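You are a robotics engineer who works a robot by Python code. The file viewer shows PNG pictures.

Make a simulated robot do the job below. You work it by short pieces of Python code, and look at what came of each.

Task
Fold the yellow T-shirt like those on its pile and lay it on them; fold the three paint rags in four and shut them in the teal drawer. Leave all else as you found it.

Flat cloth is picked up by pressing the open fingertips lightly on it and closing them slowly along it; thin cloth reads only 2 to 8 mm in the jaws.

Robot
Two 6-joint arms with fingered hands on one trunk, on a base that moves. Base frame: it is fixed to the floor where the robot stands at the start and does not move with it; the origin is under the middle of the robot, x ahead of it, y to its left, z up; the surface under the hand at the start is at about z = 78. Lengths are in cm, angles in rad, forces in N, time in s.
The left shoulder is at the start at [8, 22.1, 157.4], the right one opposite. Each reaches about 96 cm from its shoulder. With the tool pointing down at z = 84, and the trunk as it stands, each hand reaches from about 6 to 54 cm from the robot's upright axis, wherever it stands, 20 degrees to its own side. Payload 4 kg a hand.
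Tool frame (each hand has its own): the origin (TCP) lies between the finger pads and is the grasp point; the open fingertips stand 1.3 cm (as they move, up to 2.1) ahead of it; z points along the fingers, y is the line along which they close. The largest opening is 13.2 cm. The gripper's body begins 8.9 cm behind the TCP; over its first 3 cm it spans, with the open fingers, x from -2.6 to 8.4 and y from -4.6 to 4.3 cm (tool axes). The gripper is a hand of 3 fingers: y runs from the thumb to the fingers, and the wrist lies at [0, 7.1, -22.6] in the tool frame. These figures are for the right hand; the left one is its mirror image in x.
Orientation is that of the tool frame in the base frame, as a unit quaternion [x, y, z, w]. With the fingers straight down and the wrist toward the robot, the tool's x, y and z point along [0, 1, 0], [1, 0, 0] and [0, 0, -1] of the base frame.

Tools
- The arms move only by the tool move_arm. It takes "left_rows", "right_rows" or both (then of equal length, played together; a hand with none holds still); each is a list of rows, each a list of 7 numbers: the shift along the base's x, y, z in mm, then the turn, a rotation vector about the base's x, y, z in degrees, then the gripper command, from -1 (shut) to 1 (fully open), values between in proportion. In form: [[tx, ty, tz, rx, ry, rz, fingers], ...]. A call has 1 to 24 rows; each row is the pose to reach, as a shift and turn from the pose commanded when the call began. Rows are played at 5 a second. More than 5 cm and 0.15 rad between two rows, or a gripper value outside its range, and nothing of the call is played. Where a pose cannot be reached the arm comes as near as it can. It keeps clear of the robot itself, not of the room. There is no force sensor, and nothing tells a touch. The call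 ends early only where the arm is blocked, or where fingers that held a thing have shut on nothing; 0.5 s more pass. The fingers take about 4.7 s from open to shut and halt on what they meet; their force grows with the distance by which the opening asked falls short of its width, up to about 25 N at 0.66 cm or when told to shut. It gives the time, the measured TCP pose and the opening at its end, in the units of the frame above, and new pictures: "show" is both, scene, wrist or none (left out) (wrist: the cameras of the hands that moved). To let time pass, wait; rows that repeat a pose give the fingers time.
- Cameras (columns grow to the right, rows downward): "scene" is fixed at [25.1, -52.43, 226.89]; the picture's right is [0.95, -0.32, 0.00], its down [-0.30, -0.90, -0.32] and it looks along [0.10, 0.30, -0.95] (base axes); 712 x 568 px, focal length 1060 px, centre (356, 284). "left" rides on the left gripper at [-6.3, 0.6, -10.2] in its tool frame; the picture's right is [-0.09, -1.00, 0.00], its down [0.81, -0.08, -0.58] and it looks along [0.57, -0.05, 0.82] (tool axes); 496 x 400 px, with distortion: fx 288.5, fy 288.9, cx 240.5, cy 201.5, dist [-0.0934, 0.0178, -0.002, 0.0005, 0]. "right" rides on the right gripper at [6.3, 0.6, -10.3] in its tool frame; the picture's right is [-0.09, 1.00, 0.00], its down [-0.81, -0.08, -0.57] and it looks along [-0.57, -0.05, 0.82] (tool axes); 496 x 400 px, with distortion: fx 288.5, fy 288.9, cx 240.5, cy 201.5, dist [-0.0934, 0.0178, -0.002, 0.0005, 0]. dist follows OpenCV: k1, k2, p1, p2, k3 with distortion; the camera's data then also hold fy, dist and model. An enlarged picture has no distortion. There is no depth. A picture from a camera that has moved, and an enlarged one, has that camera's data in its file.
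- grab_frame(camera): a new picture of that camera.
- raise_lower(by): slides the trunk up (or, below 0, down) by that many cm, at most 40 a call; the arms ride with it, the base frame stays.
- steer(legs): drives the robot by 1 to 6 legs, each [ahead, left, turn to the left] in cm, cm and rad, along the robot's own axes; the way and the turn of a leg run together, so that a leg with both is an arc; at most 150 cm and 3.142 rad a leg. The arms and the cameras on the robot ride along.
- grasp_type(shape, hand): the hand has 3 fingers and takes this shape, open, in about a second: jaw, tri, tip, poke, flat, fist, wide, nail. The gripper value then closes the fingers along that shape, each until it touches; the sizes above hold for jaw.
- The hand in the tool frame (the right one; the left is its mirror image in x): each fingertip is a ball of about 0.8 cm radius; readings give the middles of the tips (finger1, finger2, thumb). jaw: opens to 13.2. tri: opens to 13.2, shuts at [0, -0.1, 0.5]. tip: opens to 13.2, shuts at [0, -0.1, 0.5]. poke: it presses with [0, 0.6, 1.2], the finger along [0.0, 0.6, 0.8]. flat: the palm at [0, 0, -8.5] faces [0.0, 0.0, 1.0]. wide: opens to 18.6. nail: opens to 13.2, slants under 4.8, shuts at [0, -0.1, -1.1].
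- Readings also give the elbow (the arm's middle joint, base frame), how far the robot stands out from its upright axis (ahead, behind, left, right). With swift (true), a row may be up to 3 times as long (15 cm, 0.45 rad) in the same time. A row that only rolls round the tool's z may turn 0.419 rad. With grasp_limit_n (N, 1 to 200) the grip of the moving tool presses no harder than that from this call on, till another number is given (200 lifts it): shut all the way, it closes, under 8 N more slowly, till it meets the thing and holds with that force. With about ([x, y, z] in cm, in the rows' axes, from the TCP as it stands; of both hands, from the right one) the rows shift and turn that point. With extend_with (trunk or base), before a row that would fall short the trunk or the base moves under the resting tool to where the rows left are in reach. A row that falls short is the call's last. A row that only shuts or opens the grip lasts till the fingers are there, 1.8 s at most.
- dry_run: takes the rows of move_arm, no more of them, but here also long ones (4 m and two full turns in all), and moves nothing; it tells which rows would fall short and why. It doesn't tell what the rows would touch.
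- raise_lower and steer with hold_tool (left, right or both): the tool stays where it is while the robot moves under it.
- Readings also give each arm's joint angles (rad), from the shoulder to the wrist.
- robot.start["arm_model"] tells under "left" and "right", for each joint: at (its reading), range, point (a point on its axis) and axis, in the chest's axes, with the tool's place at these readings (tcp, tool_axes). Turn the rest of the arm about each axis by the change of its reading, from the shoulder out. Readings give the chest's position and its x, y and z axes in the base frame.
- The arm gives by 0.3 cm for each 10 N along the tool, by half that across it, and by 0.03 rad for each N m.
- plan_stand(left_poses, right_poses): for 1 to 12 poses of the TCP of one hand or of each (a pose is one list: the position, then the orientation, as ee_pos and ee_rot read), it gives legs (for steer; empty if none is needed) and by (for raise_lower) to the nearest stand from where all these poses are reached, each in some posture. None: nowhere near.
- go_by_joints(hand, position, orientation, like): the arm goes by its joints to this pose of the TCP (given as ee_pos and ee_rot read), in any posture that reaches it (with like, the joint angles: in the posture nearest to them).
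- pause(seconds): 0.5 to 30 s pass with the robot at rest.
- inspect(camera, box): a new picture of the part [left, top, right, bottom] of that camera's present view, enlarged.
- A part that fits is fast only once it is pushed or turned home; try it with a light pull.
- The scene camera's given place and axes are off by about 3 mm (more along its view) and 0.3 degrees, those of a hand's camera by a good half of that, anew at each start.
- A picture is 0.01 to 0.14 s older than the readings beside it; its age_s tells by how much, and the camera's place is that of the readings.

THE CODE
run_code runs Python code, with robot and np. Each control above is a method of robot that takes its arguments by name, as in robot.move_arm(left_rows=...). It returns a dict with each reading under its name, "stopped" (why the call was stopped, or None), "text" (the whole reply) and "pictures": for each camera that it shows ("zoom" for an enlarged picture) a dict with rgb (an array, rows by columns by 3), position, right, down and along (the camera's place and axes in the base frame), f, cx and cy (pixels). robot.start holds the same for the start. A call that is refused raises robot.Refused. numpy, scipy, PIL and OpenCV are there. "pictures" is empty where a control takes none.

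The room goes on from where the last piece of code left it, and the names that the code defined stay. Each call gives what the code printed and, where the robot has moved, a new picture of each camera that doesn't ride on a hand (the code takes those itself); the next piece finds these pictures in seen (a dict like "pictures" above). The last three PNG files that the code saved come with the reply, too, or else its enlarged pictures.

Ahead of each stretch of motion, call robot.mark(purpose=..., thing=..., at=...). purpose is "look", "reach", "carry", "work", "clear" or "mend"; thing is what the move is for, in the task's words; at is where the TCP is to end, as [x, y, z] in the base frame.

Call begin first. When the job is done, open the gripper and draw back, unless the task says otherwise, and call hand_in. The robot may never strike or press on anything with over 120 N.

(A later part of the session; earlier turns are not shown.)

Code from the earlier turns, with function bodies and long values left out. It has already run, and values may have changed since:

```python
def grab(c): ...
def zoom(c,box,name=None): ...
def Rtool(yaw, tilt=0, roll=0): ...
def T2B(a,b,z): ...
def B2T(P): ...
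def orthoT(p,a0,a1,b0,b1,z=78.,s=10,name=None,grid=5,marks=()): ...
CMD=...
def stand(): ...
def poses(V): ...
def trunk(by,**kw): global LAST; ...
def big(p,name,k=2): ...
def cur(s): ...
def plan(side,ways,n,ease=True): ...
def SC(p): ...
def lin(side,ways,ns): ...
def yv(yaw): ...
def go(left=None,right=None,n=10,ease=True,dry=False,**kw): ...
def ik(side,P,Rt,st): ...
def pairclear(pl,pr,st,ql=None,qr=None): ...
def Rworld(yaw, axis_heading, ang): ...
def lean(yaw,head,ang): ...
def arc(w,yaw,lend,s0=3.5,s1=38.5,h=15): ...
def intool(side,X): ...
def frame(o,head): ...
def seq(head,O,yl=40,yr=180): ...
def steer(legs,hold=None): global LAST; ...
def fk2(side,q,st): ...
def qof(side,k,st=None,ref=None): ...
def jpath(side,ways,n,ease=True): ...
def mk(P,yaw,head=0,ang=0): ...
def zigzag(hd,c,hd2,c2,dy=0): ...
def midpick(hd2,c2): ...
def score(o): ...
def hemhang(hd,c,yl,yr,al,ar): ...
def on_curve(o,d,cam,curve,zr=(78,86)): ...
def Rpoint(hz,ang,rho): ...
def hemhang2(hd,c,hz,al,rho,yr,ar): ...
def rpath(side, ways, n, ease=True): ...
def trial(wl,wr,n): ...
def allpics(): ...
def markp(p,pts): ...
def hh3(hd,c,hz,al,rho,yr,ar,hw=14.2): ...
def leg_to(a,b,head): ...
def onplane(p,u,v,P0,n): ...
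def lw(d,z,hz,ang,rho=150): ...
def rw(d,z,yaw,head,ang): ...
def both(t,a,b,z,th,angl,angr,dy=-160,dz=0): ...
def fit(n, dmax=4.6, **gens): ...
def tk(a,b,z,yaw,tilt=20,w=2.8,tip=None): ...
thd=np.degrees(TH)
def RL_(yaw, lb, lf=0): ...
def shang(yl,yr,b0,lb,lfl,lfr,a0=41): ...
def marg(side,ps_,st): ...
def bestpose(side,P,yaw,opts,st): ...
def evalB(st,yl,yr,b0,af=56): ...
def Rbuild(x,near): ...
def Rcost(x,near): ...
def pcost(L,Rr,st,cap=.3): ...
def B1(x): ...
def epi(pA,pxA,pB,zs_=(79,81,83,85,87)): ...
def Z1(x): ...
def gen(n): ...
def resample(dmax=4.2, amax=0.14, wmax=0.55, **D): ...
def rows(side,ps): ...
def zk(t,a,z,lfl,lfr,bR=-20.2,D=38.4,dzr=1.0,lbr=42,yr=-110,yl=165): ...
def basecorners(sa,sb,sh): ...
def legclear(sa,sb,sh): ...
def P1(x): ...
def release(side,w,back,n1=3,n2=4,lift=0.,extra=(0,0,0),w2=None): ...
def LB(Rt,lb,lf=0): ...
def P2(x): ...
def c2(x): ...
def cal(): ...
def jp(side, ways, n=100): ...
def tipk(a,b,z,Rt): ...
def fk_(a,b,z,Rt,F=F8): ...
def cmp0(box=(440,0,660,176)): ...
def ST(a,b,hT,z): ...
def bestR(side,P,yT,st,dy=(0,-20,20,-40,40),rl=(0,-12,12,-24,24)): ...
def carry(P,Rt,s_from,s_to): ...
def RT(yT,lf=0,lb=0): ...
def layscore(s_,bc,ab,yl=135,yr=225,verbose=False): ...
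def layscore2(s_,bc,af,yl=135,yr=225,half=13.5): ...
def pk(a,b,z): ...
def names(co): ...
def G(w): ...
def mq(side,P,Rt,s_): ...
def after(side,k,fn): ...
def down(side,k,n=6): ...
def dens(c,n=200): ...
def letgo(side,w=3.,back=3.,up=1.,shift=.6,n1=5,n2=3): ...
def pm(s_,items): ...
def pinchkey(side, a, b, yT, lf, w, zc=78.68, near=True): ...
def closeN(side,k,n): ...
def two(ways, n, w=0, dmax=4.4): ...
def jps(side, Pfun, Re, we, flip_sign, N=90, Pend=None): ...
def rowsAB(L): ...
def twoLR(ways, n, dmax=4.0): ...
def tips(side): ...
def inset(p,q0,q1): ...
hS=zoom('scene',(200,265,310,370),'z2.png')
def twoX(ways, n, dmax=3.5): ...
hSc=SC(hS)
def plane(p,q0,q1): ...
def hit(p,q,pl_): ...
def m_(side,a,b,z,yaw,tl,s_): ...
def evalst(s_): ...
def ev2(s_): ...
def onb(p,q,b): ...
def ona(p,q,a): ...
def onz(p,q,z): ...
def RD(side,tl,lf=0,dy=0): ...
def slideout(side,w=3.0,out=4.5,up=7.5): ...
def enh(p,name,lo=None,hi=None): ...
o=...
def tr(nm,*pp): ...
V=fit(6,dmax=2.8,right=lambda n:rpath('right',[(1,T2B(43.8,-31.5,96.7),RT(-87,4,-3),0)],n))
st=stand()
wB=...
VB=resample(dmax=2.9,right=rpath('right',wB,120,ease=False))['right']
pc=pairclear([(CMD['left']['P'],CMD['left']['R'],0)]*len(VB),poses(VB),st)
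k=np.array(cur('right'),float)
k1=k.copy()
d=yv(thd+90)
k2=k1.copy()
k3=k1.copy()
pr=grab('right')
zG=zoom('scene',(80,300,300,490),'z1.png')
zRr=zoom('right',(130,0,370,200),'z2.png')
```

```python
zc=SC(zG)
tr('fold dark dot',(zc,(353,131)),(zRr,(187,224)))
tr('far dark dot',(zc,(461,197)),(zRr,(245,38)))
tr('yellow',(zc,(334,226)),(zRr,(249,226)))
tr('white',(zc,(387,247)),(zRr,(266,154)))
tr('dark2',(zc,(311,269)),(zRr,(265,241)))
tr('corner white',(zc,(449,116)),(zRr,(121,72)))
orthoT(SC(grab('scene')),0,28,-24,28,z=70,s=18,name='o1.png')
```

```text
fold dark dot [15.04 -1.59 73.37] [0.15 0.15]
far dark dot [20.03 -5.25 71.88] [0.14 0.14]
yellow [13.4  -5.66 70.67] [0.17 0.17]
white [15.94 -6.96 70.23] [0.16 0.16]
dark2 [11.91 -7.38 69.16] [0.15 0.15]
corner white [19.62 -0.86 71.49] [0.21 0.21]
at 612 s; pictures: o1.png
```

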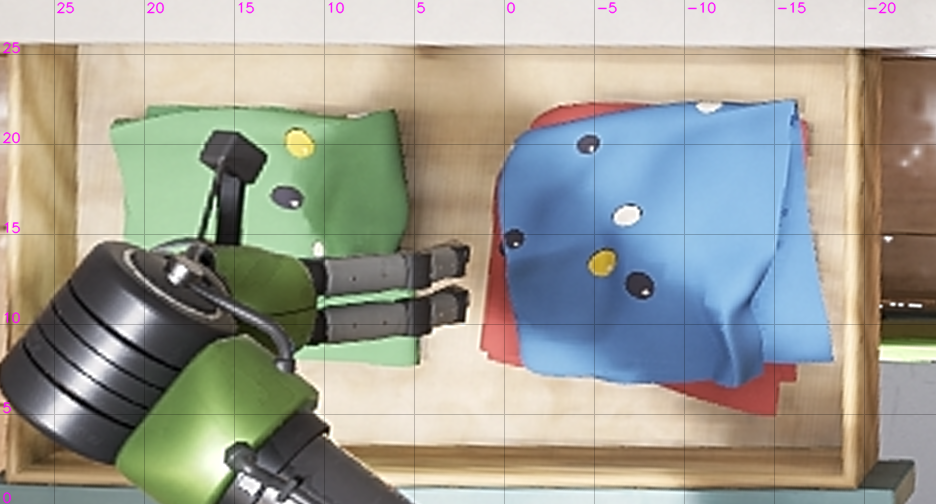

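```python
robot.mark(purpose='work',thing='blue paint rag: pat its fold flat',at=list(map(float,T2B(14.6,-1.2,71.8))))
w=[(.55,T2B(14.6,-2.6,76.4),RD('right',18),0),(1,T2B(14.6,-1.2,71.8),RD('right',12),0)]
V1=rpath('right',w,10);r=go(right=V1)
zG=zoom('scene',(80,300,300,490),'z1.png')
w=[(1,T2B(13,0,79),RD('right',14,4),0)]
r=go(right=rpath('right',w,5))
ps=grab('scene');pr=grab('right');big(pr,'r.png');zG=zoom('scene',(80,300,300,490),'z2.png')
```

```text
right margin,jump (0.54, 0.05) step [1.59, 0.048]
t 614.5 stopped None stand (-23.48, -3.33, -0.221, 143.52)
  left [38.82 19.19 96.06] T [33.9 27.  96.1] err [ 0.01  0.11 -0.02] [0.  0.4 0.1] w 3.06 [[-1.1, 2.35, 0.54], [1.35, 2.4, 0.5], [0.04, -2.56, 0.46]] q [0.494, 0.161, 0.0, 1.796, 0.86, -1.796, 1.29]
  right [13.88 -4.2  71.88] T [14.5 -1.2 71.9] err [-0.14  0.06  0.08] [-0.5  0.4 -0.1] w 0.0 [[1.13, 0.04, 0.41], [-1.08, 0.05, 0.25], [0.06, -0.13, 0.11]] q [-0.759, 0.087, 0.0, 1.271, 0.401, -1.052, 2.178]
right margin,jump (0.54, 0.08) step [1.99, 0.021]
t 616.1 stopped None stand (-23.48, -3.33, -0.221, 143.52)
  left [38.83 19.19 96.06] T [33.9 27.  96.1] err [ 0.02  0.11 -0.02] [0.  0.4 0.1] w 3.06 [[-1.1, 2.35, 0.54], [1.35, 2.4, 0.5], [0.04, -2.56, 0.46]] q [0.494, 0.161, 0.0, 1.794, 0.86, -1.796, 1.29]
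  right [12.57 -2.7  79.06] T [12.9  0.  79.1] err [-0.14  0.05  0.06] [-0.2  0.2 -0.1] w 0.0 [[1.15, 0.31, 0.53], [-1.2, 0.39, 0.4], [0.01, -0.44, 0.27]] q [-0.853, 0.017, 0.0, 1.564, 0.264, -1.21, 2.347]
at 616 s; pictures: scene, z1.png, r.png, z2.png
```

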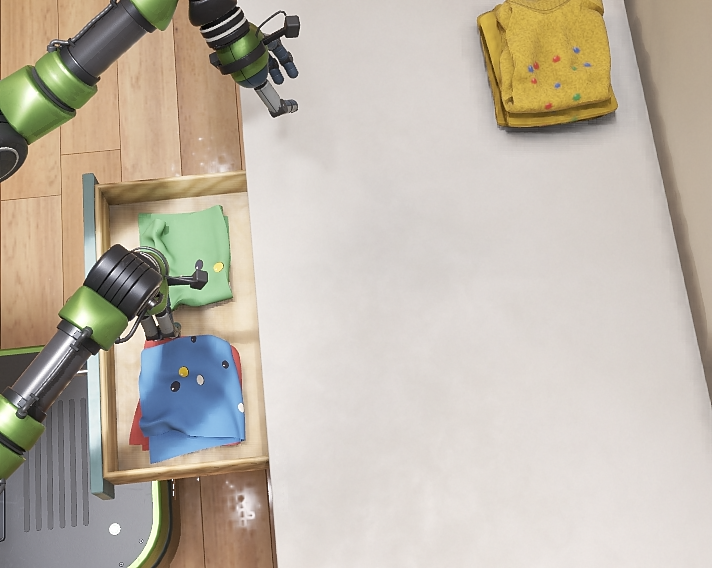

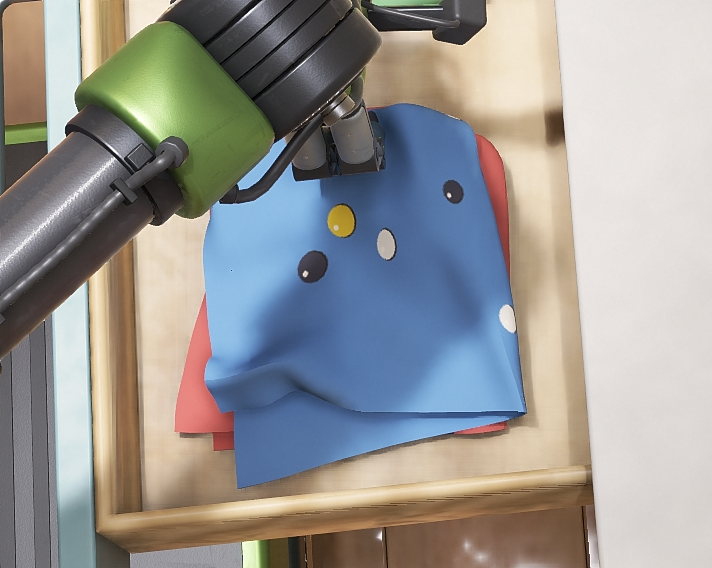

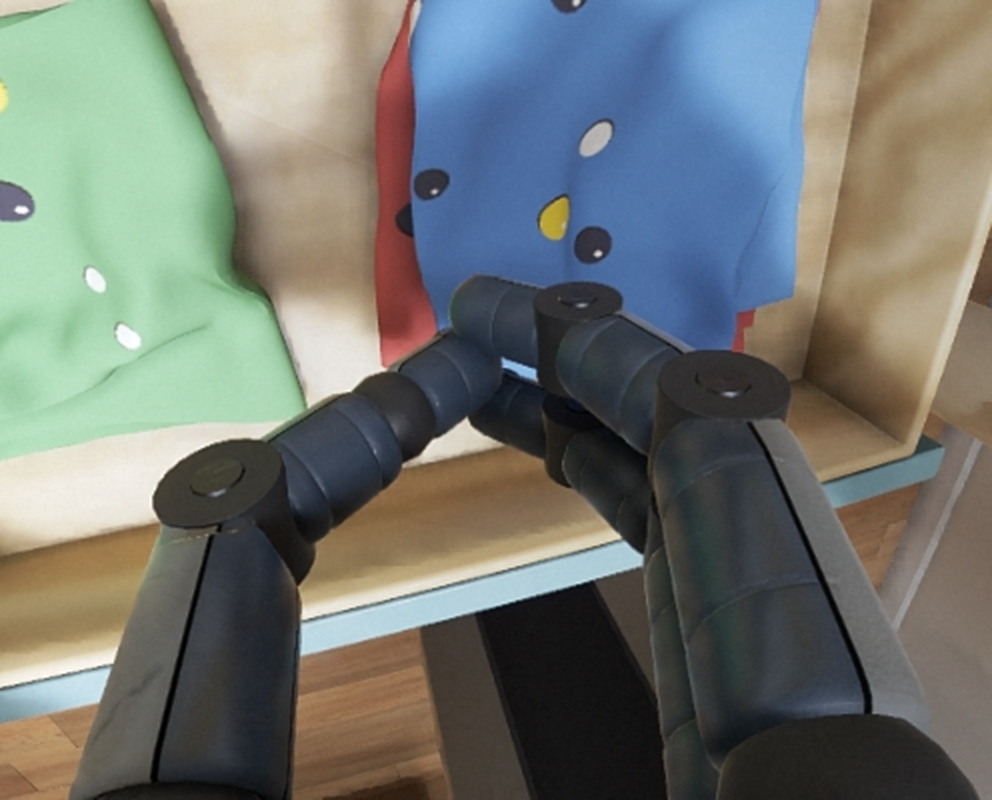

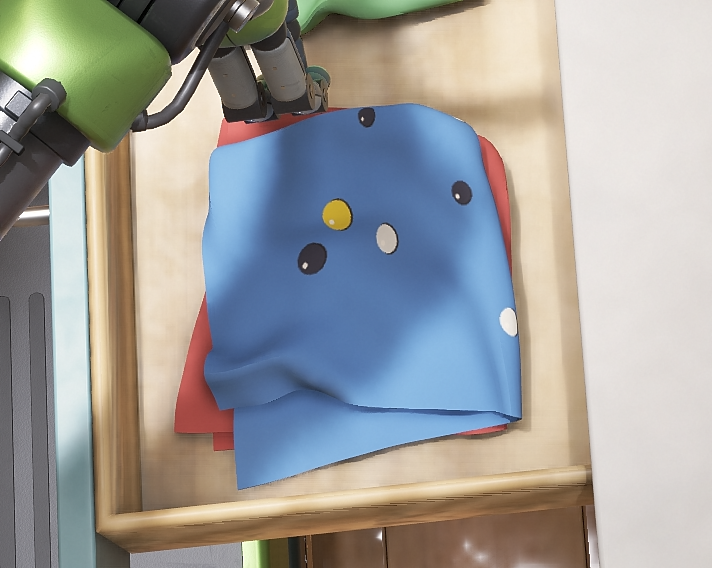

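```python
zc=SC(zG)
tr('fold dark dot',(zc,(367,117)),(pr,(431/2,184/2)))
tr('yellow',(zc,(337,215)),(pr,(555/2,217/2)))
tr('white',(zc,(387,238)),(pr,(597/2,138/2)))
tr('dark2',(zc,(312,258)),(pr,(593/2,244/2)))
tr('far dark',(zc,(461,192)),(pr,(570/2,-1)))
st=stand()
for side in('right','left'):
  for b in(2.5,-10,-14,14):
    for tl in(25,40,55):
        print(side,b,tl,[(round(float(o[0][1]),2),np.round(o[0][0][[0,1,3,4,5,6]],1).tolist()) if (o:=ik(side,T2B(a,b,71),Rtool(thd,tl,0),st)) else None for a in(-5,10,23)])
```

```text
fold dark dot [15.59 -0.58 72.06] [0.17 0.17]
yellow [13.54 -5.01 70.22] [0.15 0.15]
white [15.98 -6.54 70.33] [0.16 0.16]
dark2 [12.02 -6.85 69.24] [0.13 0.13]
far dark [19.99 -5.05 71.92] [0.21 0.21]
right 2.5 25 [(0.48, [-1.4, -0.1, 1.4, 0.3, -1.4, 1.3]), (0.53, [-1.0, 0.1, 1.2, 0.2, -1.5, 1.0]), (0.57, [-0.8, 0.4, 0.9, 0.2, -1.4, 0.7])]
right 2.5 40 [(0.3, [-1.6, -0.1, 1.4, -0.0, -1.3, 1.6]), (0.47, [-1.1, 0.0, 1.3, -0.0, -1.3, 1.1]), (0.69, [-0.9, 0.2, 1.0, -0.0, -1.2, 0.9])]
right 2.5 55 [(0.14, [-1.7, -0.0, 1.2, -0.3, -1.2, 1.8]), (0.45, [-1.3, 0.0, 1.2, -0.3, -1.1, 1.4]), (0.61, [-1.0, 0.2, 1.0, -0.3, -1.0, 1.1])]
right -10 25 [(0.59, [-1.3, -0.4, 1.7, 0.3, -1.4, 1.2]), (0.47, [-0.8, -0.2, 1.5, 0.2, -1.5, 0.7]), (0.46, [-0.5, 0.1, 1.2, 0.1, -1.5, 0.5])]
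right -10 40 [(0.3, [-1.6, -0.4, 1.6, -0.0, -1.2, 1.6]), (0.57, [-0.9, -0.3, 1.6, -0.0, -1.3, 0.9]), (0.55, [-0.6, -0.0, 1.3, -0.0, -1.3, 0.6])]
right -10 55 [(0.05, [-1.8, -0.3, 1.5, -0.3, -1.2, 1.9]), (0.66, [-1.1, -0.3, 1.5, -0.3, -1.1, 1.2]), (0.5, [-0.7, -0.1, 1.3, -0.2, -1.0, 0.8])]
right -14 25 [(0.64, [-1.2, -0.5, 1.7, 0.2, -1.4, 1.1]), (0.47, [-0.7, -0.3, 1.6, 0.2, -1.5, 0.6]), (0.44, [-0.5, 0.0, 1.3, 0.1, -1.6, 0.4])]
right -14 40 [(0.31, [-1.6, -0.5, 1.7, -0.0, -1.2, 1.6]), (0.59, [-0.8, -0.3, 1.6, -0.0, -1.3, 0.8]), (0.52, [-0.5, -0.1, 1.4, -0.0, -1.3, 0.5])]
right -14 55 [(-0.01, [-1.9, -0.4, 1.6, -0.3, -1.2, 2.0]), (0.71, [-1.0, -0.4, 1.5, -0.3, -1.0, 1.1]), (0.48, [-0.6, -0.2, 1.4, -0.2, -1.0, 0.7])]
right 14 25 [(0.39, [-1.4, 0.3, 1.0, 0.3, -1.3, 1.4]), (0.45, [-1.1, 0.4, 0.8, 0.2, -1.3, 1.0]), None]
right 14 40 [(0.3, [-1.6, 0.3, 1.0, -0.0, -1.2, 1.6]), (0.49, [-1.2, 0.4, 0.8, -0.0, -1.2, 1.2]), None]
right 14 55 [(0.18, [-1.7, 0.3, 0.7, -0.3, -1.1, 1.8]), (0.35, [-1.4, 0.4, 0.7, -0.3, -1.0, 1.5]), None]
left 2.5 25 [(0.55, [-1.1, -0.6, 1.8, 0.2, -1.3, 1.0]), (0.44, [-0.5, -0.3, 1.6, 0.1, -1.5, 0.5]), (0.42, [-0.3, -0.0, 1.4, 0.1, -1.6, 0.3])]
left 2.5 40 [(0.3, [-1.6, -0.6, 1.8, -0.0, -1.1, 1.6]), (0.57, [-0.6, -0.4, 1.7, -0.0, -1.2, 0.6]), (0.46, [-0.4, -0.2, 1.4, -0.0, -1.3, 0.4])]
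left 2.5 55 [(-0.14, [-2.0, -0.5, 1.6, -0.3, -1.2, 2.1]), (0.66, [-0.9, -0.5, 1.6, -0.2, -0.9, 1.0]), (0.43, [-0.5, -0.2, 1.4, -0.1, -1.0, 0.5])]
left -10 25 [(0.55, [-1.3, -0.3, 1.6, 0.3, -1.4, 1.3]), (0.49, [-0.8, -0.1, 1.5, 0.2, -1.5, 0.8]), (0.48, [-0.6, 0.1, 1.2, 0.1, -1.5, 0.6])]
left -10 40 [(0.3, [-1.6, -0.3, 1.6, -0.0, -1.3, 1.6]), (0.54, [-1.0, -0.2, 1.5, -0.0, -1.3, 1.0]), (0.58, [-0.7, 0.0, 1.3, -0.0, -1.3, 0.7])]
left -10 55 [(0.08, [-1.8, -0.3, 1.4, -0.3, -1.3, 1.9]), (0.6, [-1.2, -0.2, 1.4, -0.3, -1.1, 1.3]), (0.52, [-0.8, -0.0, 1.2, -0.2, -1.0, 0.9])]
left -14 25 [(0.51, [-1.4, -0.2, 1.6, 0.3, -1.4, 1.3]), (0.5, [-0.9, -0.0, 1.4, 0.2, -1.5, 0.9]), (0.52, [-0.7, 0.2, 1.1, 0.2, -1.5, 0.7])]
left -14 40 [(0.3, [-1.6, -0.2, 1.5, -0.0, -1.3, 1.6]), (0.51, [-1.1, -0.1, 1.4, -0.0, -1.3, 1.1]), (0.63, [-0.8, 0.1, 1.2, -0.0, -1.3, 0.8])]
left -14 55 [(0.11, [-1.8, -0.2, 1.4, -0.3, -1.3, 1.9]), (0.52, [-1.2, -0.1, 1.3, -0.3, -1.1, 1.3]), (0.55, [-0.9, 0.0, 1.1, -0.2, -1.0, 1.0])]
left 14 25 [(0.14, [0.0, -0.8, 1.9, -0.0, -1.4, -0.0]), (0.19, [0.0, -0.4, 1.7, -0.0, -1.6, -0.0]), (0.4, [0.0, -0.1, 1.4, -0.0, -1.6, -0.0])]
left 14 40 [(0.0, [1.9, -0.9, 1.8, 0.0, -1.0, -1.9]), (0.16, [0.0, -0.5, 1.7, 0.0, -1.2, -0.0]), (0.36, [0.0, -0.2, 1.5, 0.0, -1.3, -0.0])]
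left 14 55 [(-1.25, [3.1, -0.7, 1.7, 0.0, -1.2, -3.1]), (0.16, [0.0, -0.6, 1.6, 0.0, -0.8, -0.0]), (0.25, [0.0, -0.3, 1.5, 0.0, -0.9, -0.0])]
at 616 s; pictures: none, as the robot has not moved
```

```python
hN=SC(zoom('scene',(40,280,150,385),'z1.png'))
print('bar now',onz(SC(ps),(68.5,335),70.45).round(2))
w=[(.35,T2B(3,1,80),Rtool(thd-58,20,4),0),(.68,T2B(-6.3,2.2,78),Rtool(thd-22,30,2),0),(1,T2B(-7.2,2.5,70.3),Rtool(thd,36,0),0)]
V1=resample(right=rpath('right',w,80,ease=False))['right'];print(len(V1),np.array([B2T(v[:3]) for v in V1]).round(1).tolist())
go(right=V1,dry=True);print(pairclear([(CMD['left']['P'],CMD['left']['R'],0)]*len(V1),poses(V1),st))
```

```text
bar now [-3.46  2.66 70.45]
13 [[11.6, 0.1, 79.3], [9.3, 0.3, 79.7], [7.0, 0.6, 79.9], [4.7, 0.8, 80.0], [2.5, 1.1, 80.0], [0.2, 1.3, 79.8], [-2.3, 1.6, 79.5], [-4.5, 1.9, 79.0], [-5.9, 2.1, 78.4], [-6.5, 2.3, 77.3], [-7.0, 2.4, 75.0], [-7.2, 2.5, 71.7], [-7.2, 2.5, 70.3]]
right margin,jump (0.28, 0.12) step [3.25, 0.133]
ok
((4.2, 6, 'up', 'wr'), 0.21, 0.28)
at 616 s; pictures: scene, z1.png
```

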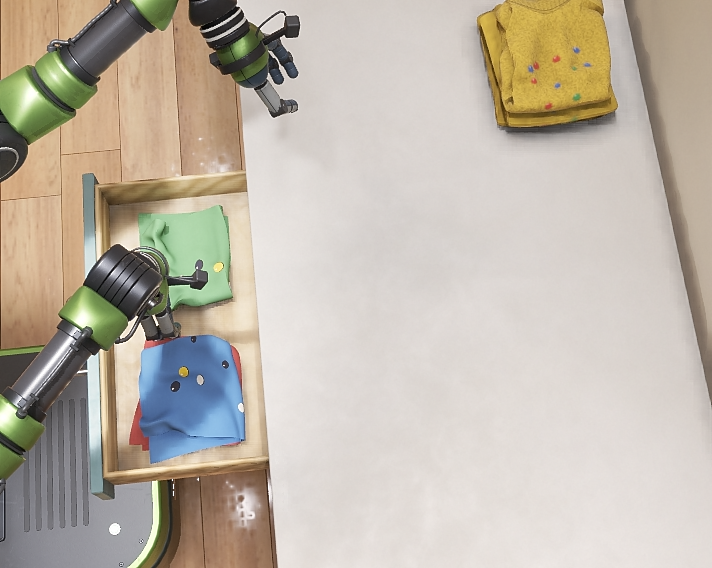

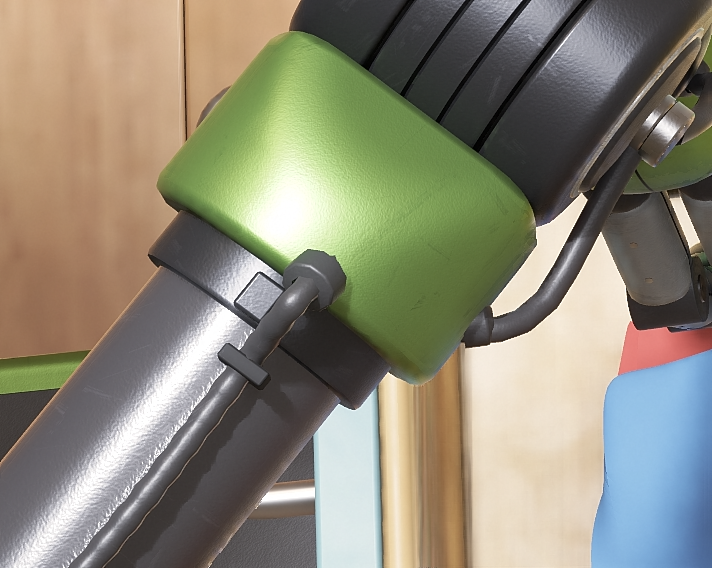

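```python
w=[(.35,T2B(3,-3,80),Rtool(thd-58,19,2),0),(.68,T2B(-6.3,-1.5,78),Rtool(thd-22,29,0),0),(1,T2B(-7.2,1,70.3),Rtool(thd,36,0),0)]
V1=resample(right=rpath('right',w,80,ease=False))['right']
kE=[*T2B(21.0,1.5,70.0),thd,50,0,0];kS=[*T2B(-4.8,1.2,70.0),thd,37,0,0]
V2=after('right',V1[-1],lambda:plan('right',[(.14,kS),(1,kE)],18))
LP=(CMD['left']['P'],CMD['left']['R'],0)
pc=pairclear([LP]*(len(V1)+len(V2)),poses(np.vstack([V1,V2])),st);print(pc,len(V1))
if pc[0][0]>5:
    robot.mark(purpose='reach',thing='teal drawer: its handle',at=list(map(float,T2B(-7.2,1,70.3))))
    r=go(right=V1)
    pr=grab('right');big(pr,'r.png');ps=grab('scene');zAll=zoom('scene',(70,150,300,520),'z1.png')
```

```text
((8.0, 6, 'up', 'wr'), 0.21, 0.28) 13
right margin,jump (0.28, 0.13) step [3.22, 0.134]
t 619.4 stopped None stand (-23.48, -3.33, -0.221, 143.52)
  left [38.82 19.18 96.06] T [33.9 27.  96.1] err [ 0.01  0.1  -0.02] [0.  0.4 0.1] w 3.06 [[-1.1, 2.35, 0.54], [1.35, 2.4, 0.5], [0.04, -2.56, 0.46]] q [0.492, 0.162, 0.0, 1.792, 0.86, -1.794, 1.29]
  right [-6.91  2.58 70.41] T [-7.3  1.1 70.4] err [-0.08  0.08  0.11] [-0.4 -0.4 -0.1] w 0.0 [[1.21, 0.28, 0.45], [-1.21, 0.35, 0.49], [-0.07, -0.49, 0.18]] q [-1.595, -0.112, 0.0, 1.403, 0.065, -1.297, 1.574]
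at 619 s; pictures: scene, r.png, z1.png
```

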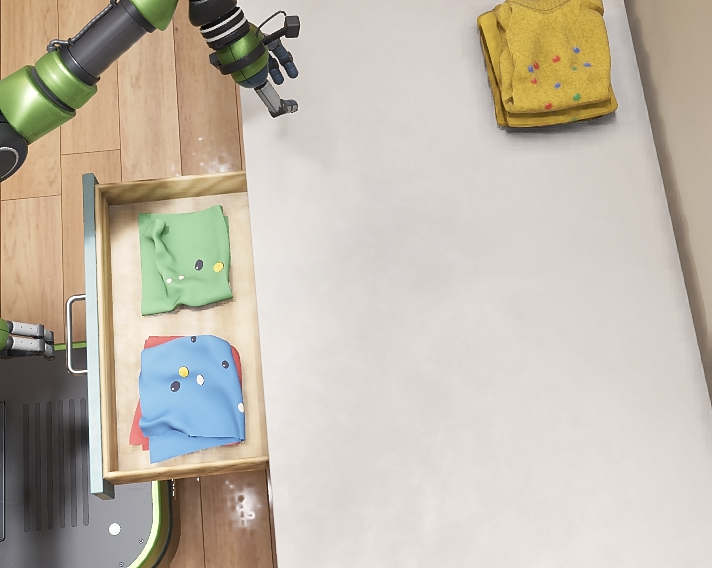

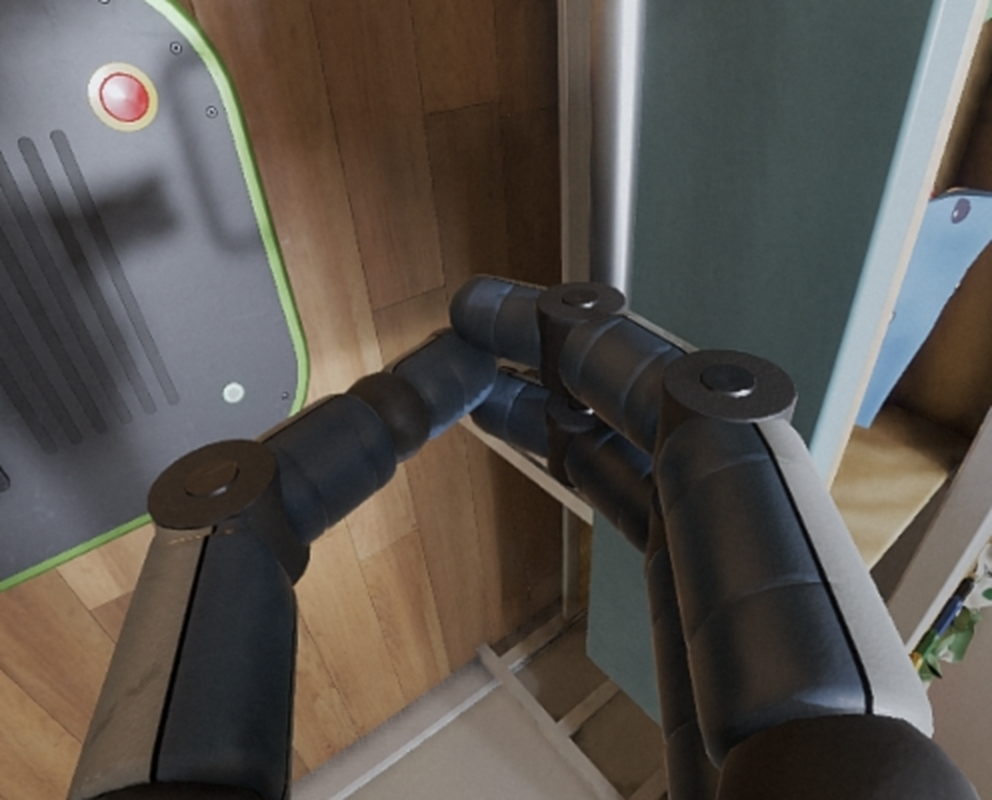

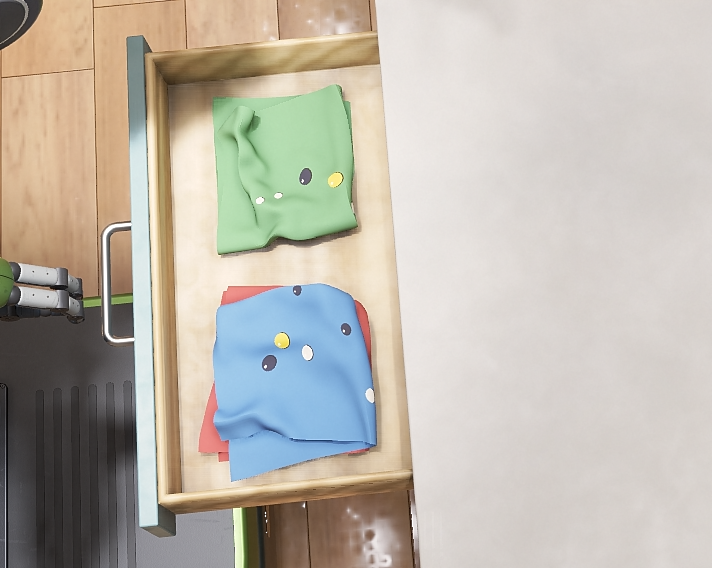

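```python
robot.mark(purpose='work',thing='teal drawer: push it shut',at=list(map(float,T2B(21.5,1.5,70))))
kM=[*T2B(7.5,1.4,70.0),thd,44,0,0]
r=go(right=plan('right',[(.25,kS),(1,kM)],11))
pr=grab('right');big(pr,'r.png');zAll=zoom('scene',(70,150,300,520),'z1.png')
```

```text
right margin,jump (0.28, 0.05) step [2.13, 0.022]
t 622.1 stopped None stand (-23.48, -3.33, -0.221, 143.52)
  left [38.81 19.21 96.07] T [33.9 27.  96.1] err [ 0.    0.13 -0.01] [0.  0.4 0.1] w 3.06 [[-1.1, 2.35, 0.54], [1.35, 2.4, 0.5], [0.04, -2.56, 0.46]] q [0.492, 0.162, 0.0, 1.792, 0.86, -1.794, 1.29]
  right [ 7.46 -0.16 70.13] T [ 7.3  1.4 70.1] err [-0.17  0.06  0.13] [-0.2 -0.1 -0.2] w 0.0 [[1.2, 0.1, 0.4], [-1.18, 0.34, 0.41], [-0.02, -0.47, 0.32]] q [-1.241, -0.035, 0.0, 1.278, -0.075, -1.22, 1.262]
at 622 s; pictures: scene, r.png, z1.png
```

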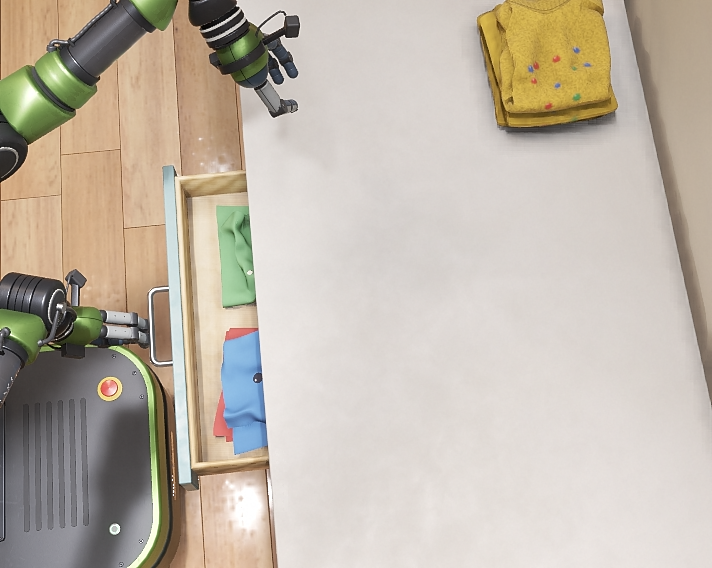

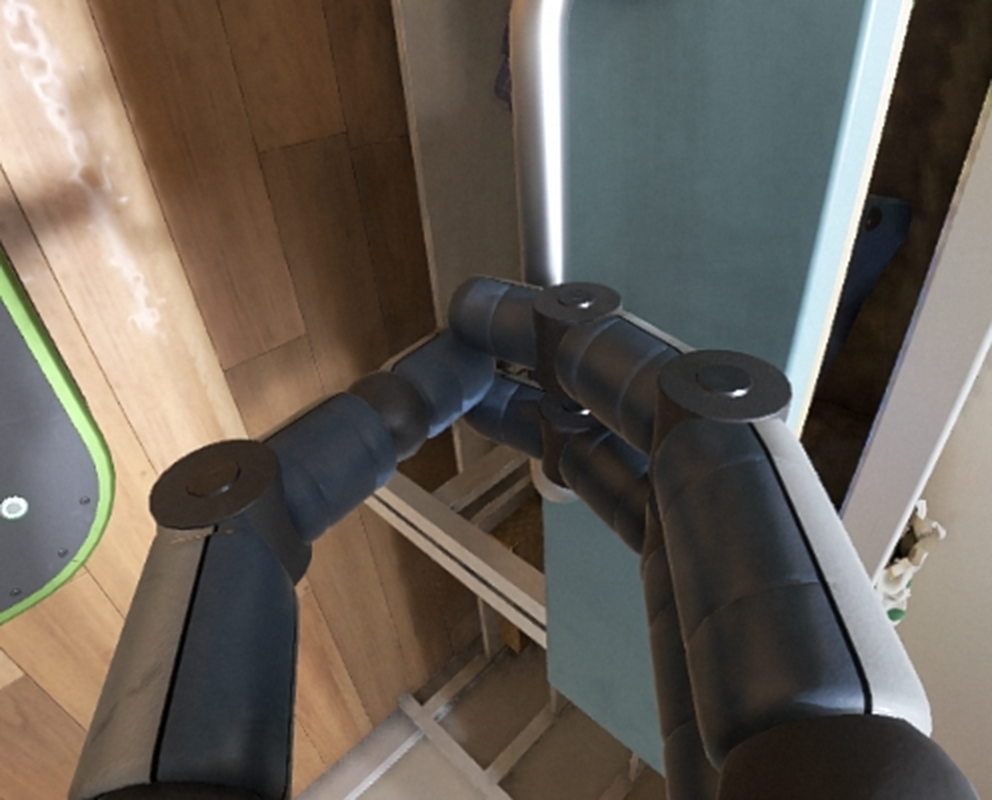

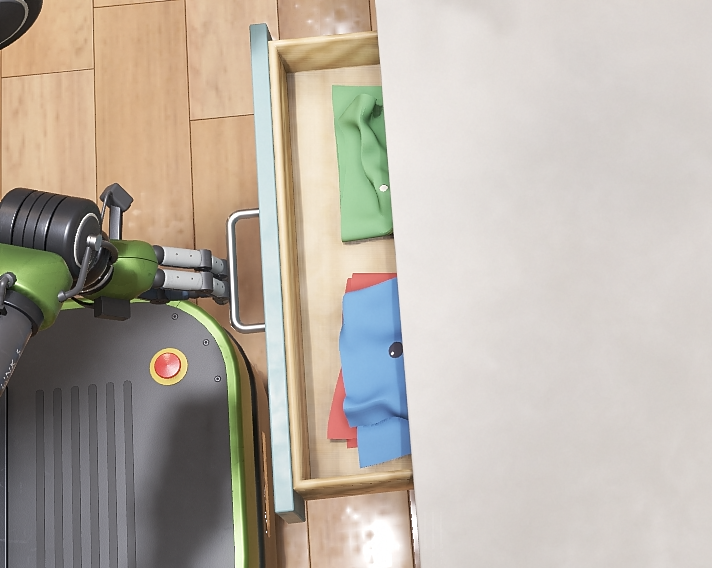

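```python
zc=SC(zAll);aN=onz(zc,(233,245),70.45)[0];a0=onz(hSc,(291,220),70.45)[0];print(aN,a0)
aE=7.5+(a0-aN);print(aE)
kE=[*T2B(aE+.15,1.5,70.0),thd,47,0,0]
r=go(right=plan('right',[(.78,[*T2B(aE-1.2,1.5,70.0),thd,47,0,0]),(1,kE)],11))
pr=grab('right');big(pr,'r.png');hS2=zoom('scene',(200,265,310,370),'z1.png');print(onz(SC(hS2),(291,220),70.45))
```

```text
9.423060862285556 23.466111437444304
21.543050575158748
right margin,jump (0.47, 0.05) step [2.35, 0.011]
t 624.6 stopped None stand (-23.48, -3.33, -0.221, 143.52)
  left [38.81 19.19 96.06] T [33.9 27.  96.1] err [ 0.    0.11 -0.02] [0.  0.4 0.1] w 3.06 [[-1.1, 2.35, 0.54], [1.35, 2.4, 0.5], [0.04, -2.56, 0.46]] q [0.494, 0.161, 0.0, 1.794, 0.86, -1.796, 1.29]
  right [21.32 -3.06 70.09] T [21.5  1.5 70.1] err [-0.2   0.06  0.09] [-0.2 -0.2 -0.2] w 0.0 [[1.2, 0.1, 0.4], [-1.18, 0.34, 0.41], [-0.06, -0.61, 0.2]] q [-0.93, 0.161, 0.0, 1.021, -0.115, -1.112, 0.974]
[23.46611144  4.37521272 70.45      ]
at 625 s; pictures: scene, r.png, z1.png
```

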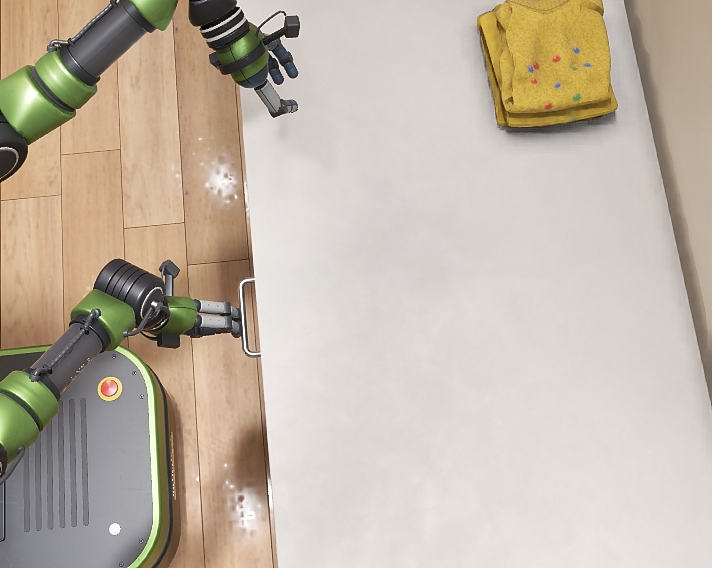

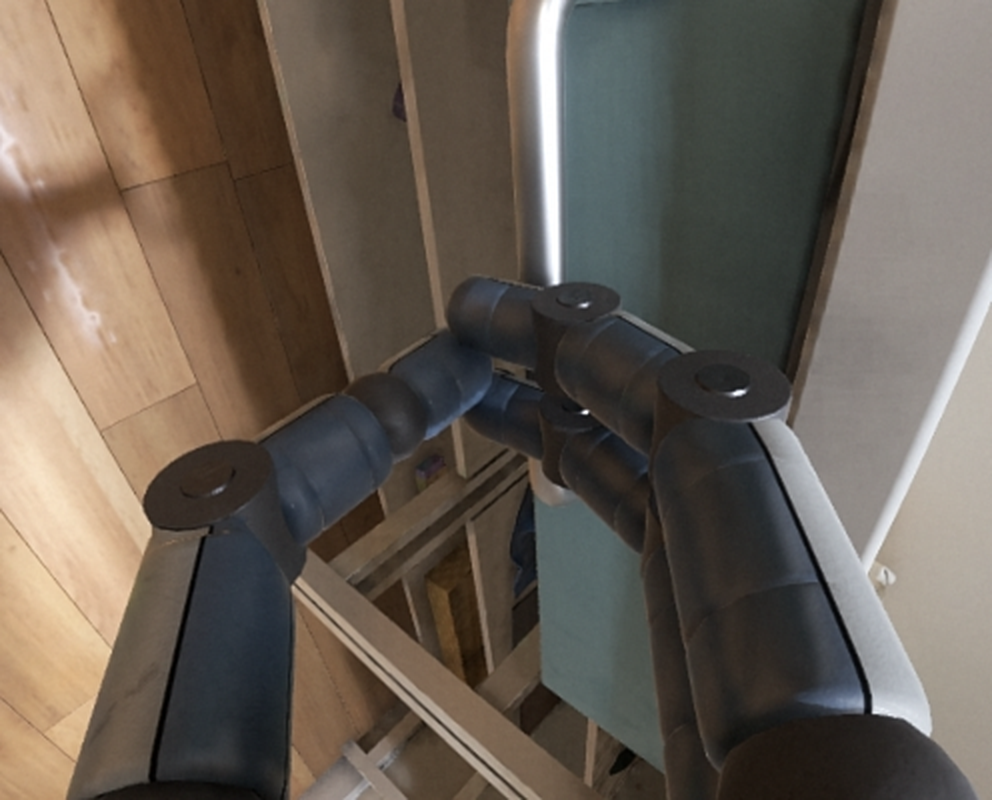

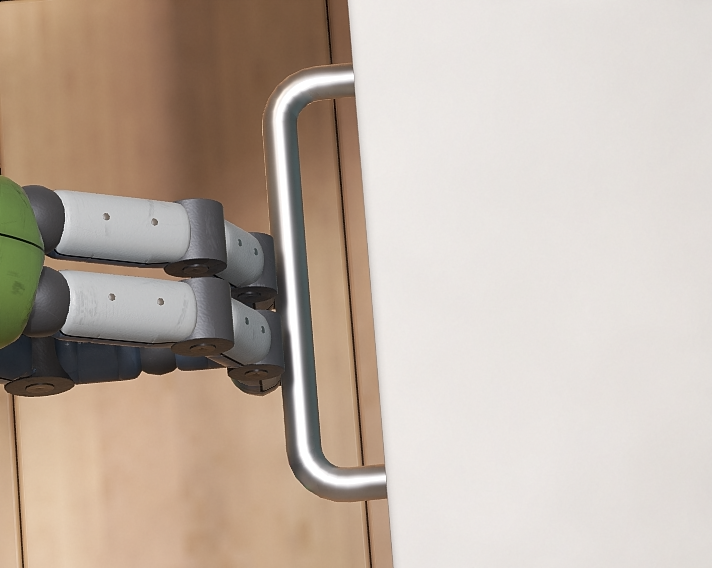

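```python
kP=[*T2B(aE+.45,1.5,70.0),thd,47,0,0]
r=go(right=lin('right',[kP],[2]))
w=[(.3,T2B(16,0.5,72),Rtool(thd,45,0),1.0),(1,T2B(11,-14,86),Rtool(thd-40,28,0),9.0)]
V=resample(right=rpath('right',w,80,ease=False),left=rpath('left',[(1,T2B(29,27,95),RT(95,24),9.0)],80,ease=False))
print(len(V['right']),pairclear(poses(V['left']),poses(V['right']),st))
robot.mark(purpose='clear',thing='teal drawer',at=list(map(float,T2B(11,-14,86))))
r=go(V['left'],V['right'])
ps=grab('scene');hS2=zoom('scene',(200,265,310,370),'z1.png');zP=zoom('scene',(460,0,650,150),'z2.png');pr=grab('right');big(pr,'r.png')
def barx(p):
    g=p['rgb'].astype(float);s=g[130:200].mean(0);c=s[:,0]-s[:,2];i=np.where(c[240:330]<25)[0];return 240+i.min(),240+i.max()
print(barx(hS),barx(hS2))
```

```text
right margin,jump (0.62, 0.01) step [0.15, 0.0]
t 625.3 stopped None stand (-23.49, -3.33, -0.221, 143.51)
  left [38.79 19.2  96.07] T [33.9 27.  96.1] err [-0.02  0.12 -0.01] [0.  0.4 0.1] w 3.06 [[-1.1, 2.35, 0.54], [1.35, 2.4, 0.5], [0.04, -2.56, 0.46]] q [0.492, 0.161, 0.0, 1.794, 0.86, -1.796, 1.29]
  right [21.48 -3.08 70.11] T [21.6  1.5 70.1] err [-0.33  0.1   0.11] [-0.3 -0.1 -0.2] w 0.0 [[1.2, 0.1, 0.4], [-1.19, 0.24, 0.38], [-0.06, -0.61, 0.2]] q [-0.927, 0.166, 0.0, 1.018, -0.115, -1.112, 0.969]
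19 ((10.2, 6, 'up', 'wr'), 0.16, 0.2)
left margin,jump (0.16, 0.01) step [0.47, 0.002]
right margin,jump (0.2, 0.08) step [2.12, 0.09]
t 629.6 stopped None stand (-23.48, -3.33, -0.221, 143.52)
  left [34.11 20.29 95.05] T [29.1 27.  95. ] err [0.06 0.03 0.05] [0.2 0.3 0.2] w 9.2 [[-1.27, 5.37, 0.63], [1.25, 5.41, 0.6], [-0.02, -5.29, 0.48]] q [0.548, 0.056, 0.0, 1.897, 0.866, -1.845, 1.264]
  right [  7.64 -16.    86.08] T [ 10.8 -14.   86.1] err [-0.15  0.01  0.08] [-0.4  0.1  0.2] w 8.89 [[1.16, 5.29, 0.49], [-1.22, 5.36, 0.51], [0.03, -5.47, 0.41]] q [-0.728, -0.239, 0.0, 2.011, 0.206, -1.803, 1.461]
(np.int64(270), np.int64(302)) (np.int64(276), np.int64(302))
at 630 s; pictures: scene, z1.png, z2.png, r.png
```

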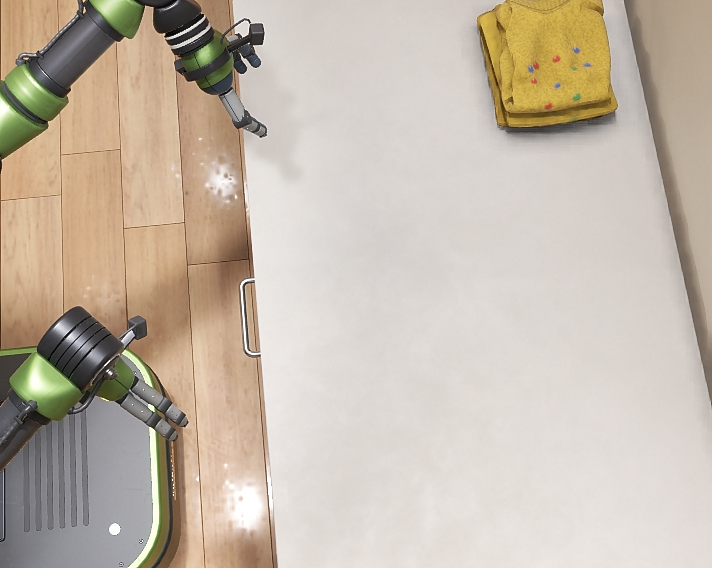

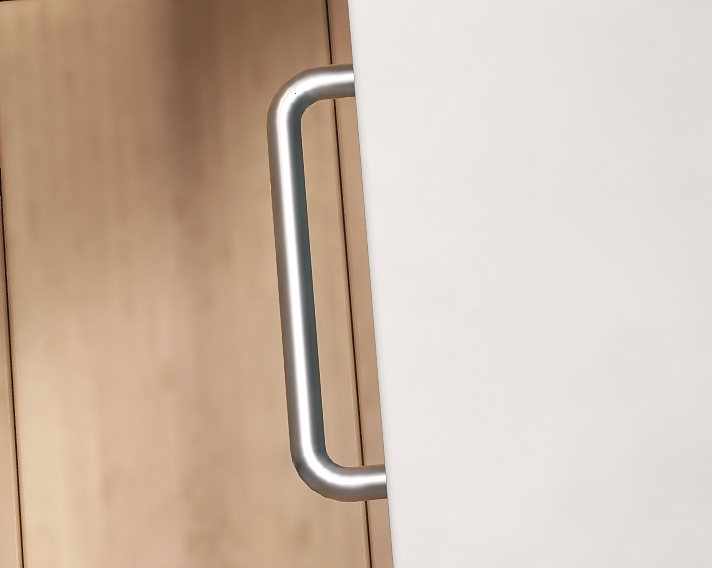

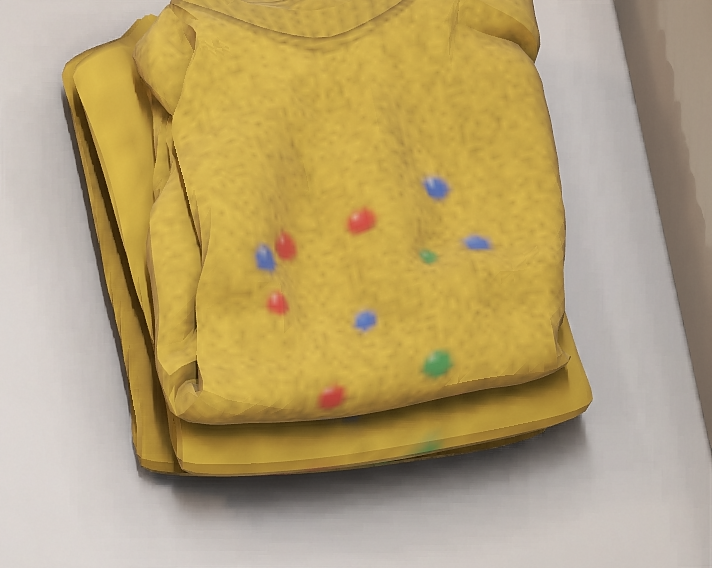

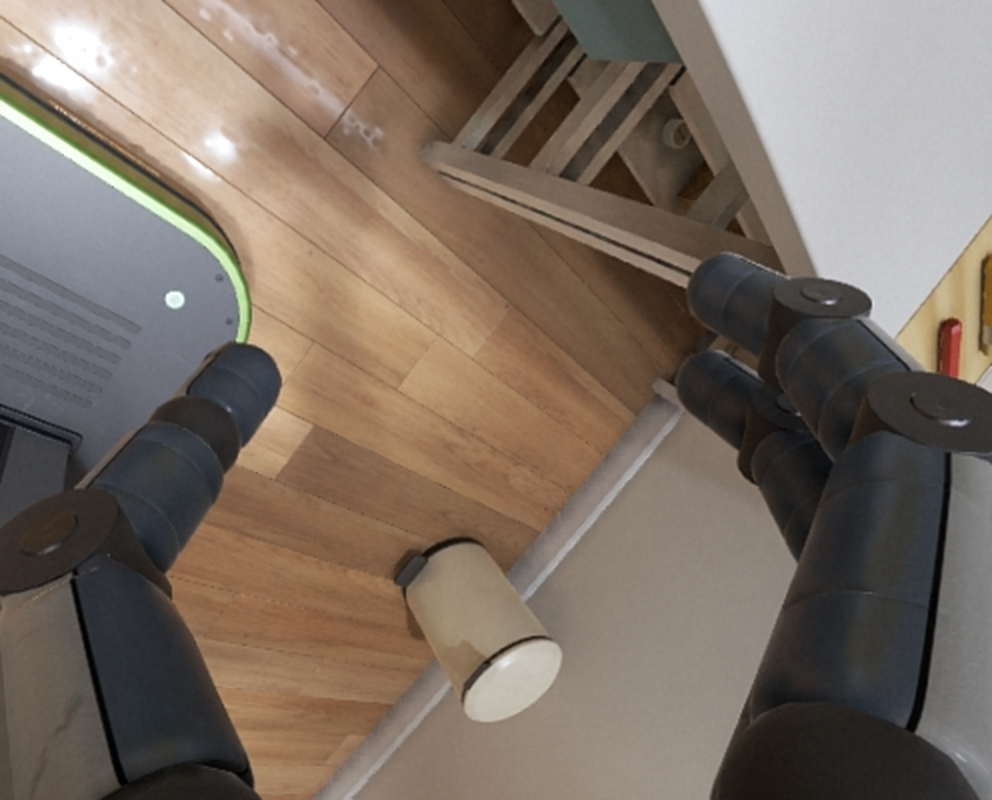

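Request:
hand_in()

```text
Handed in.
```

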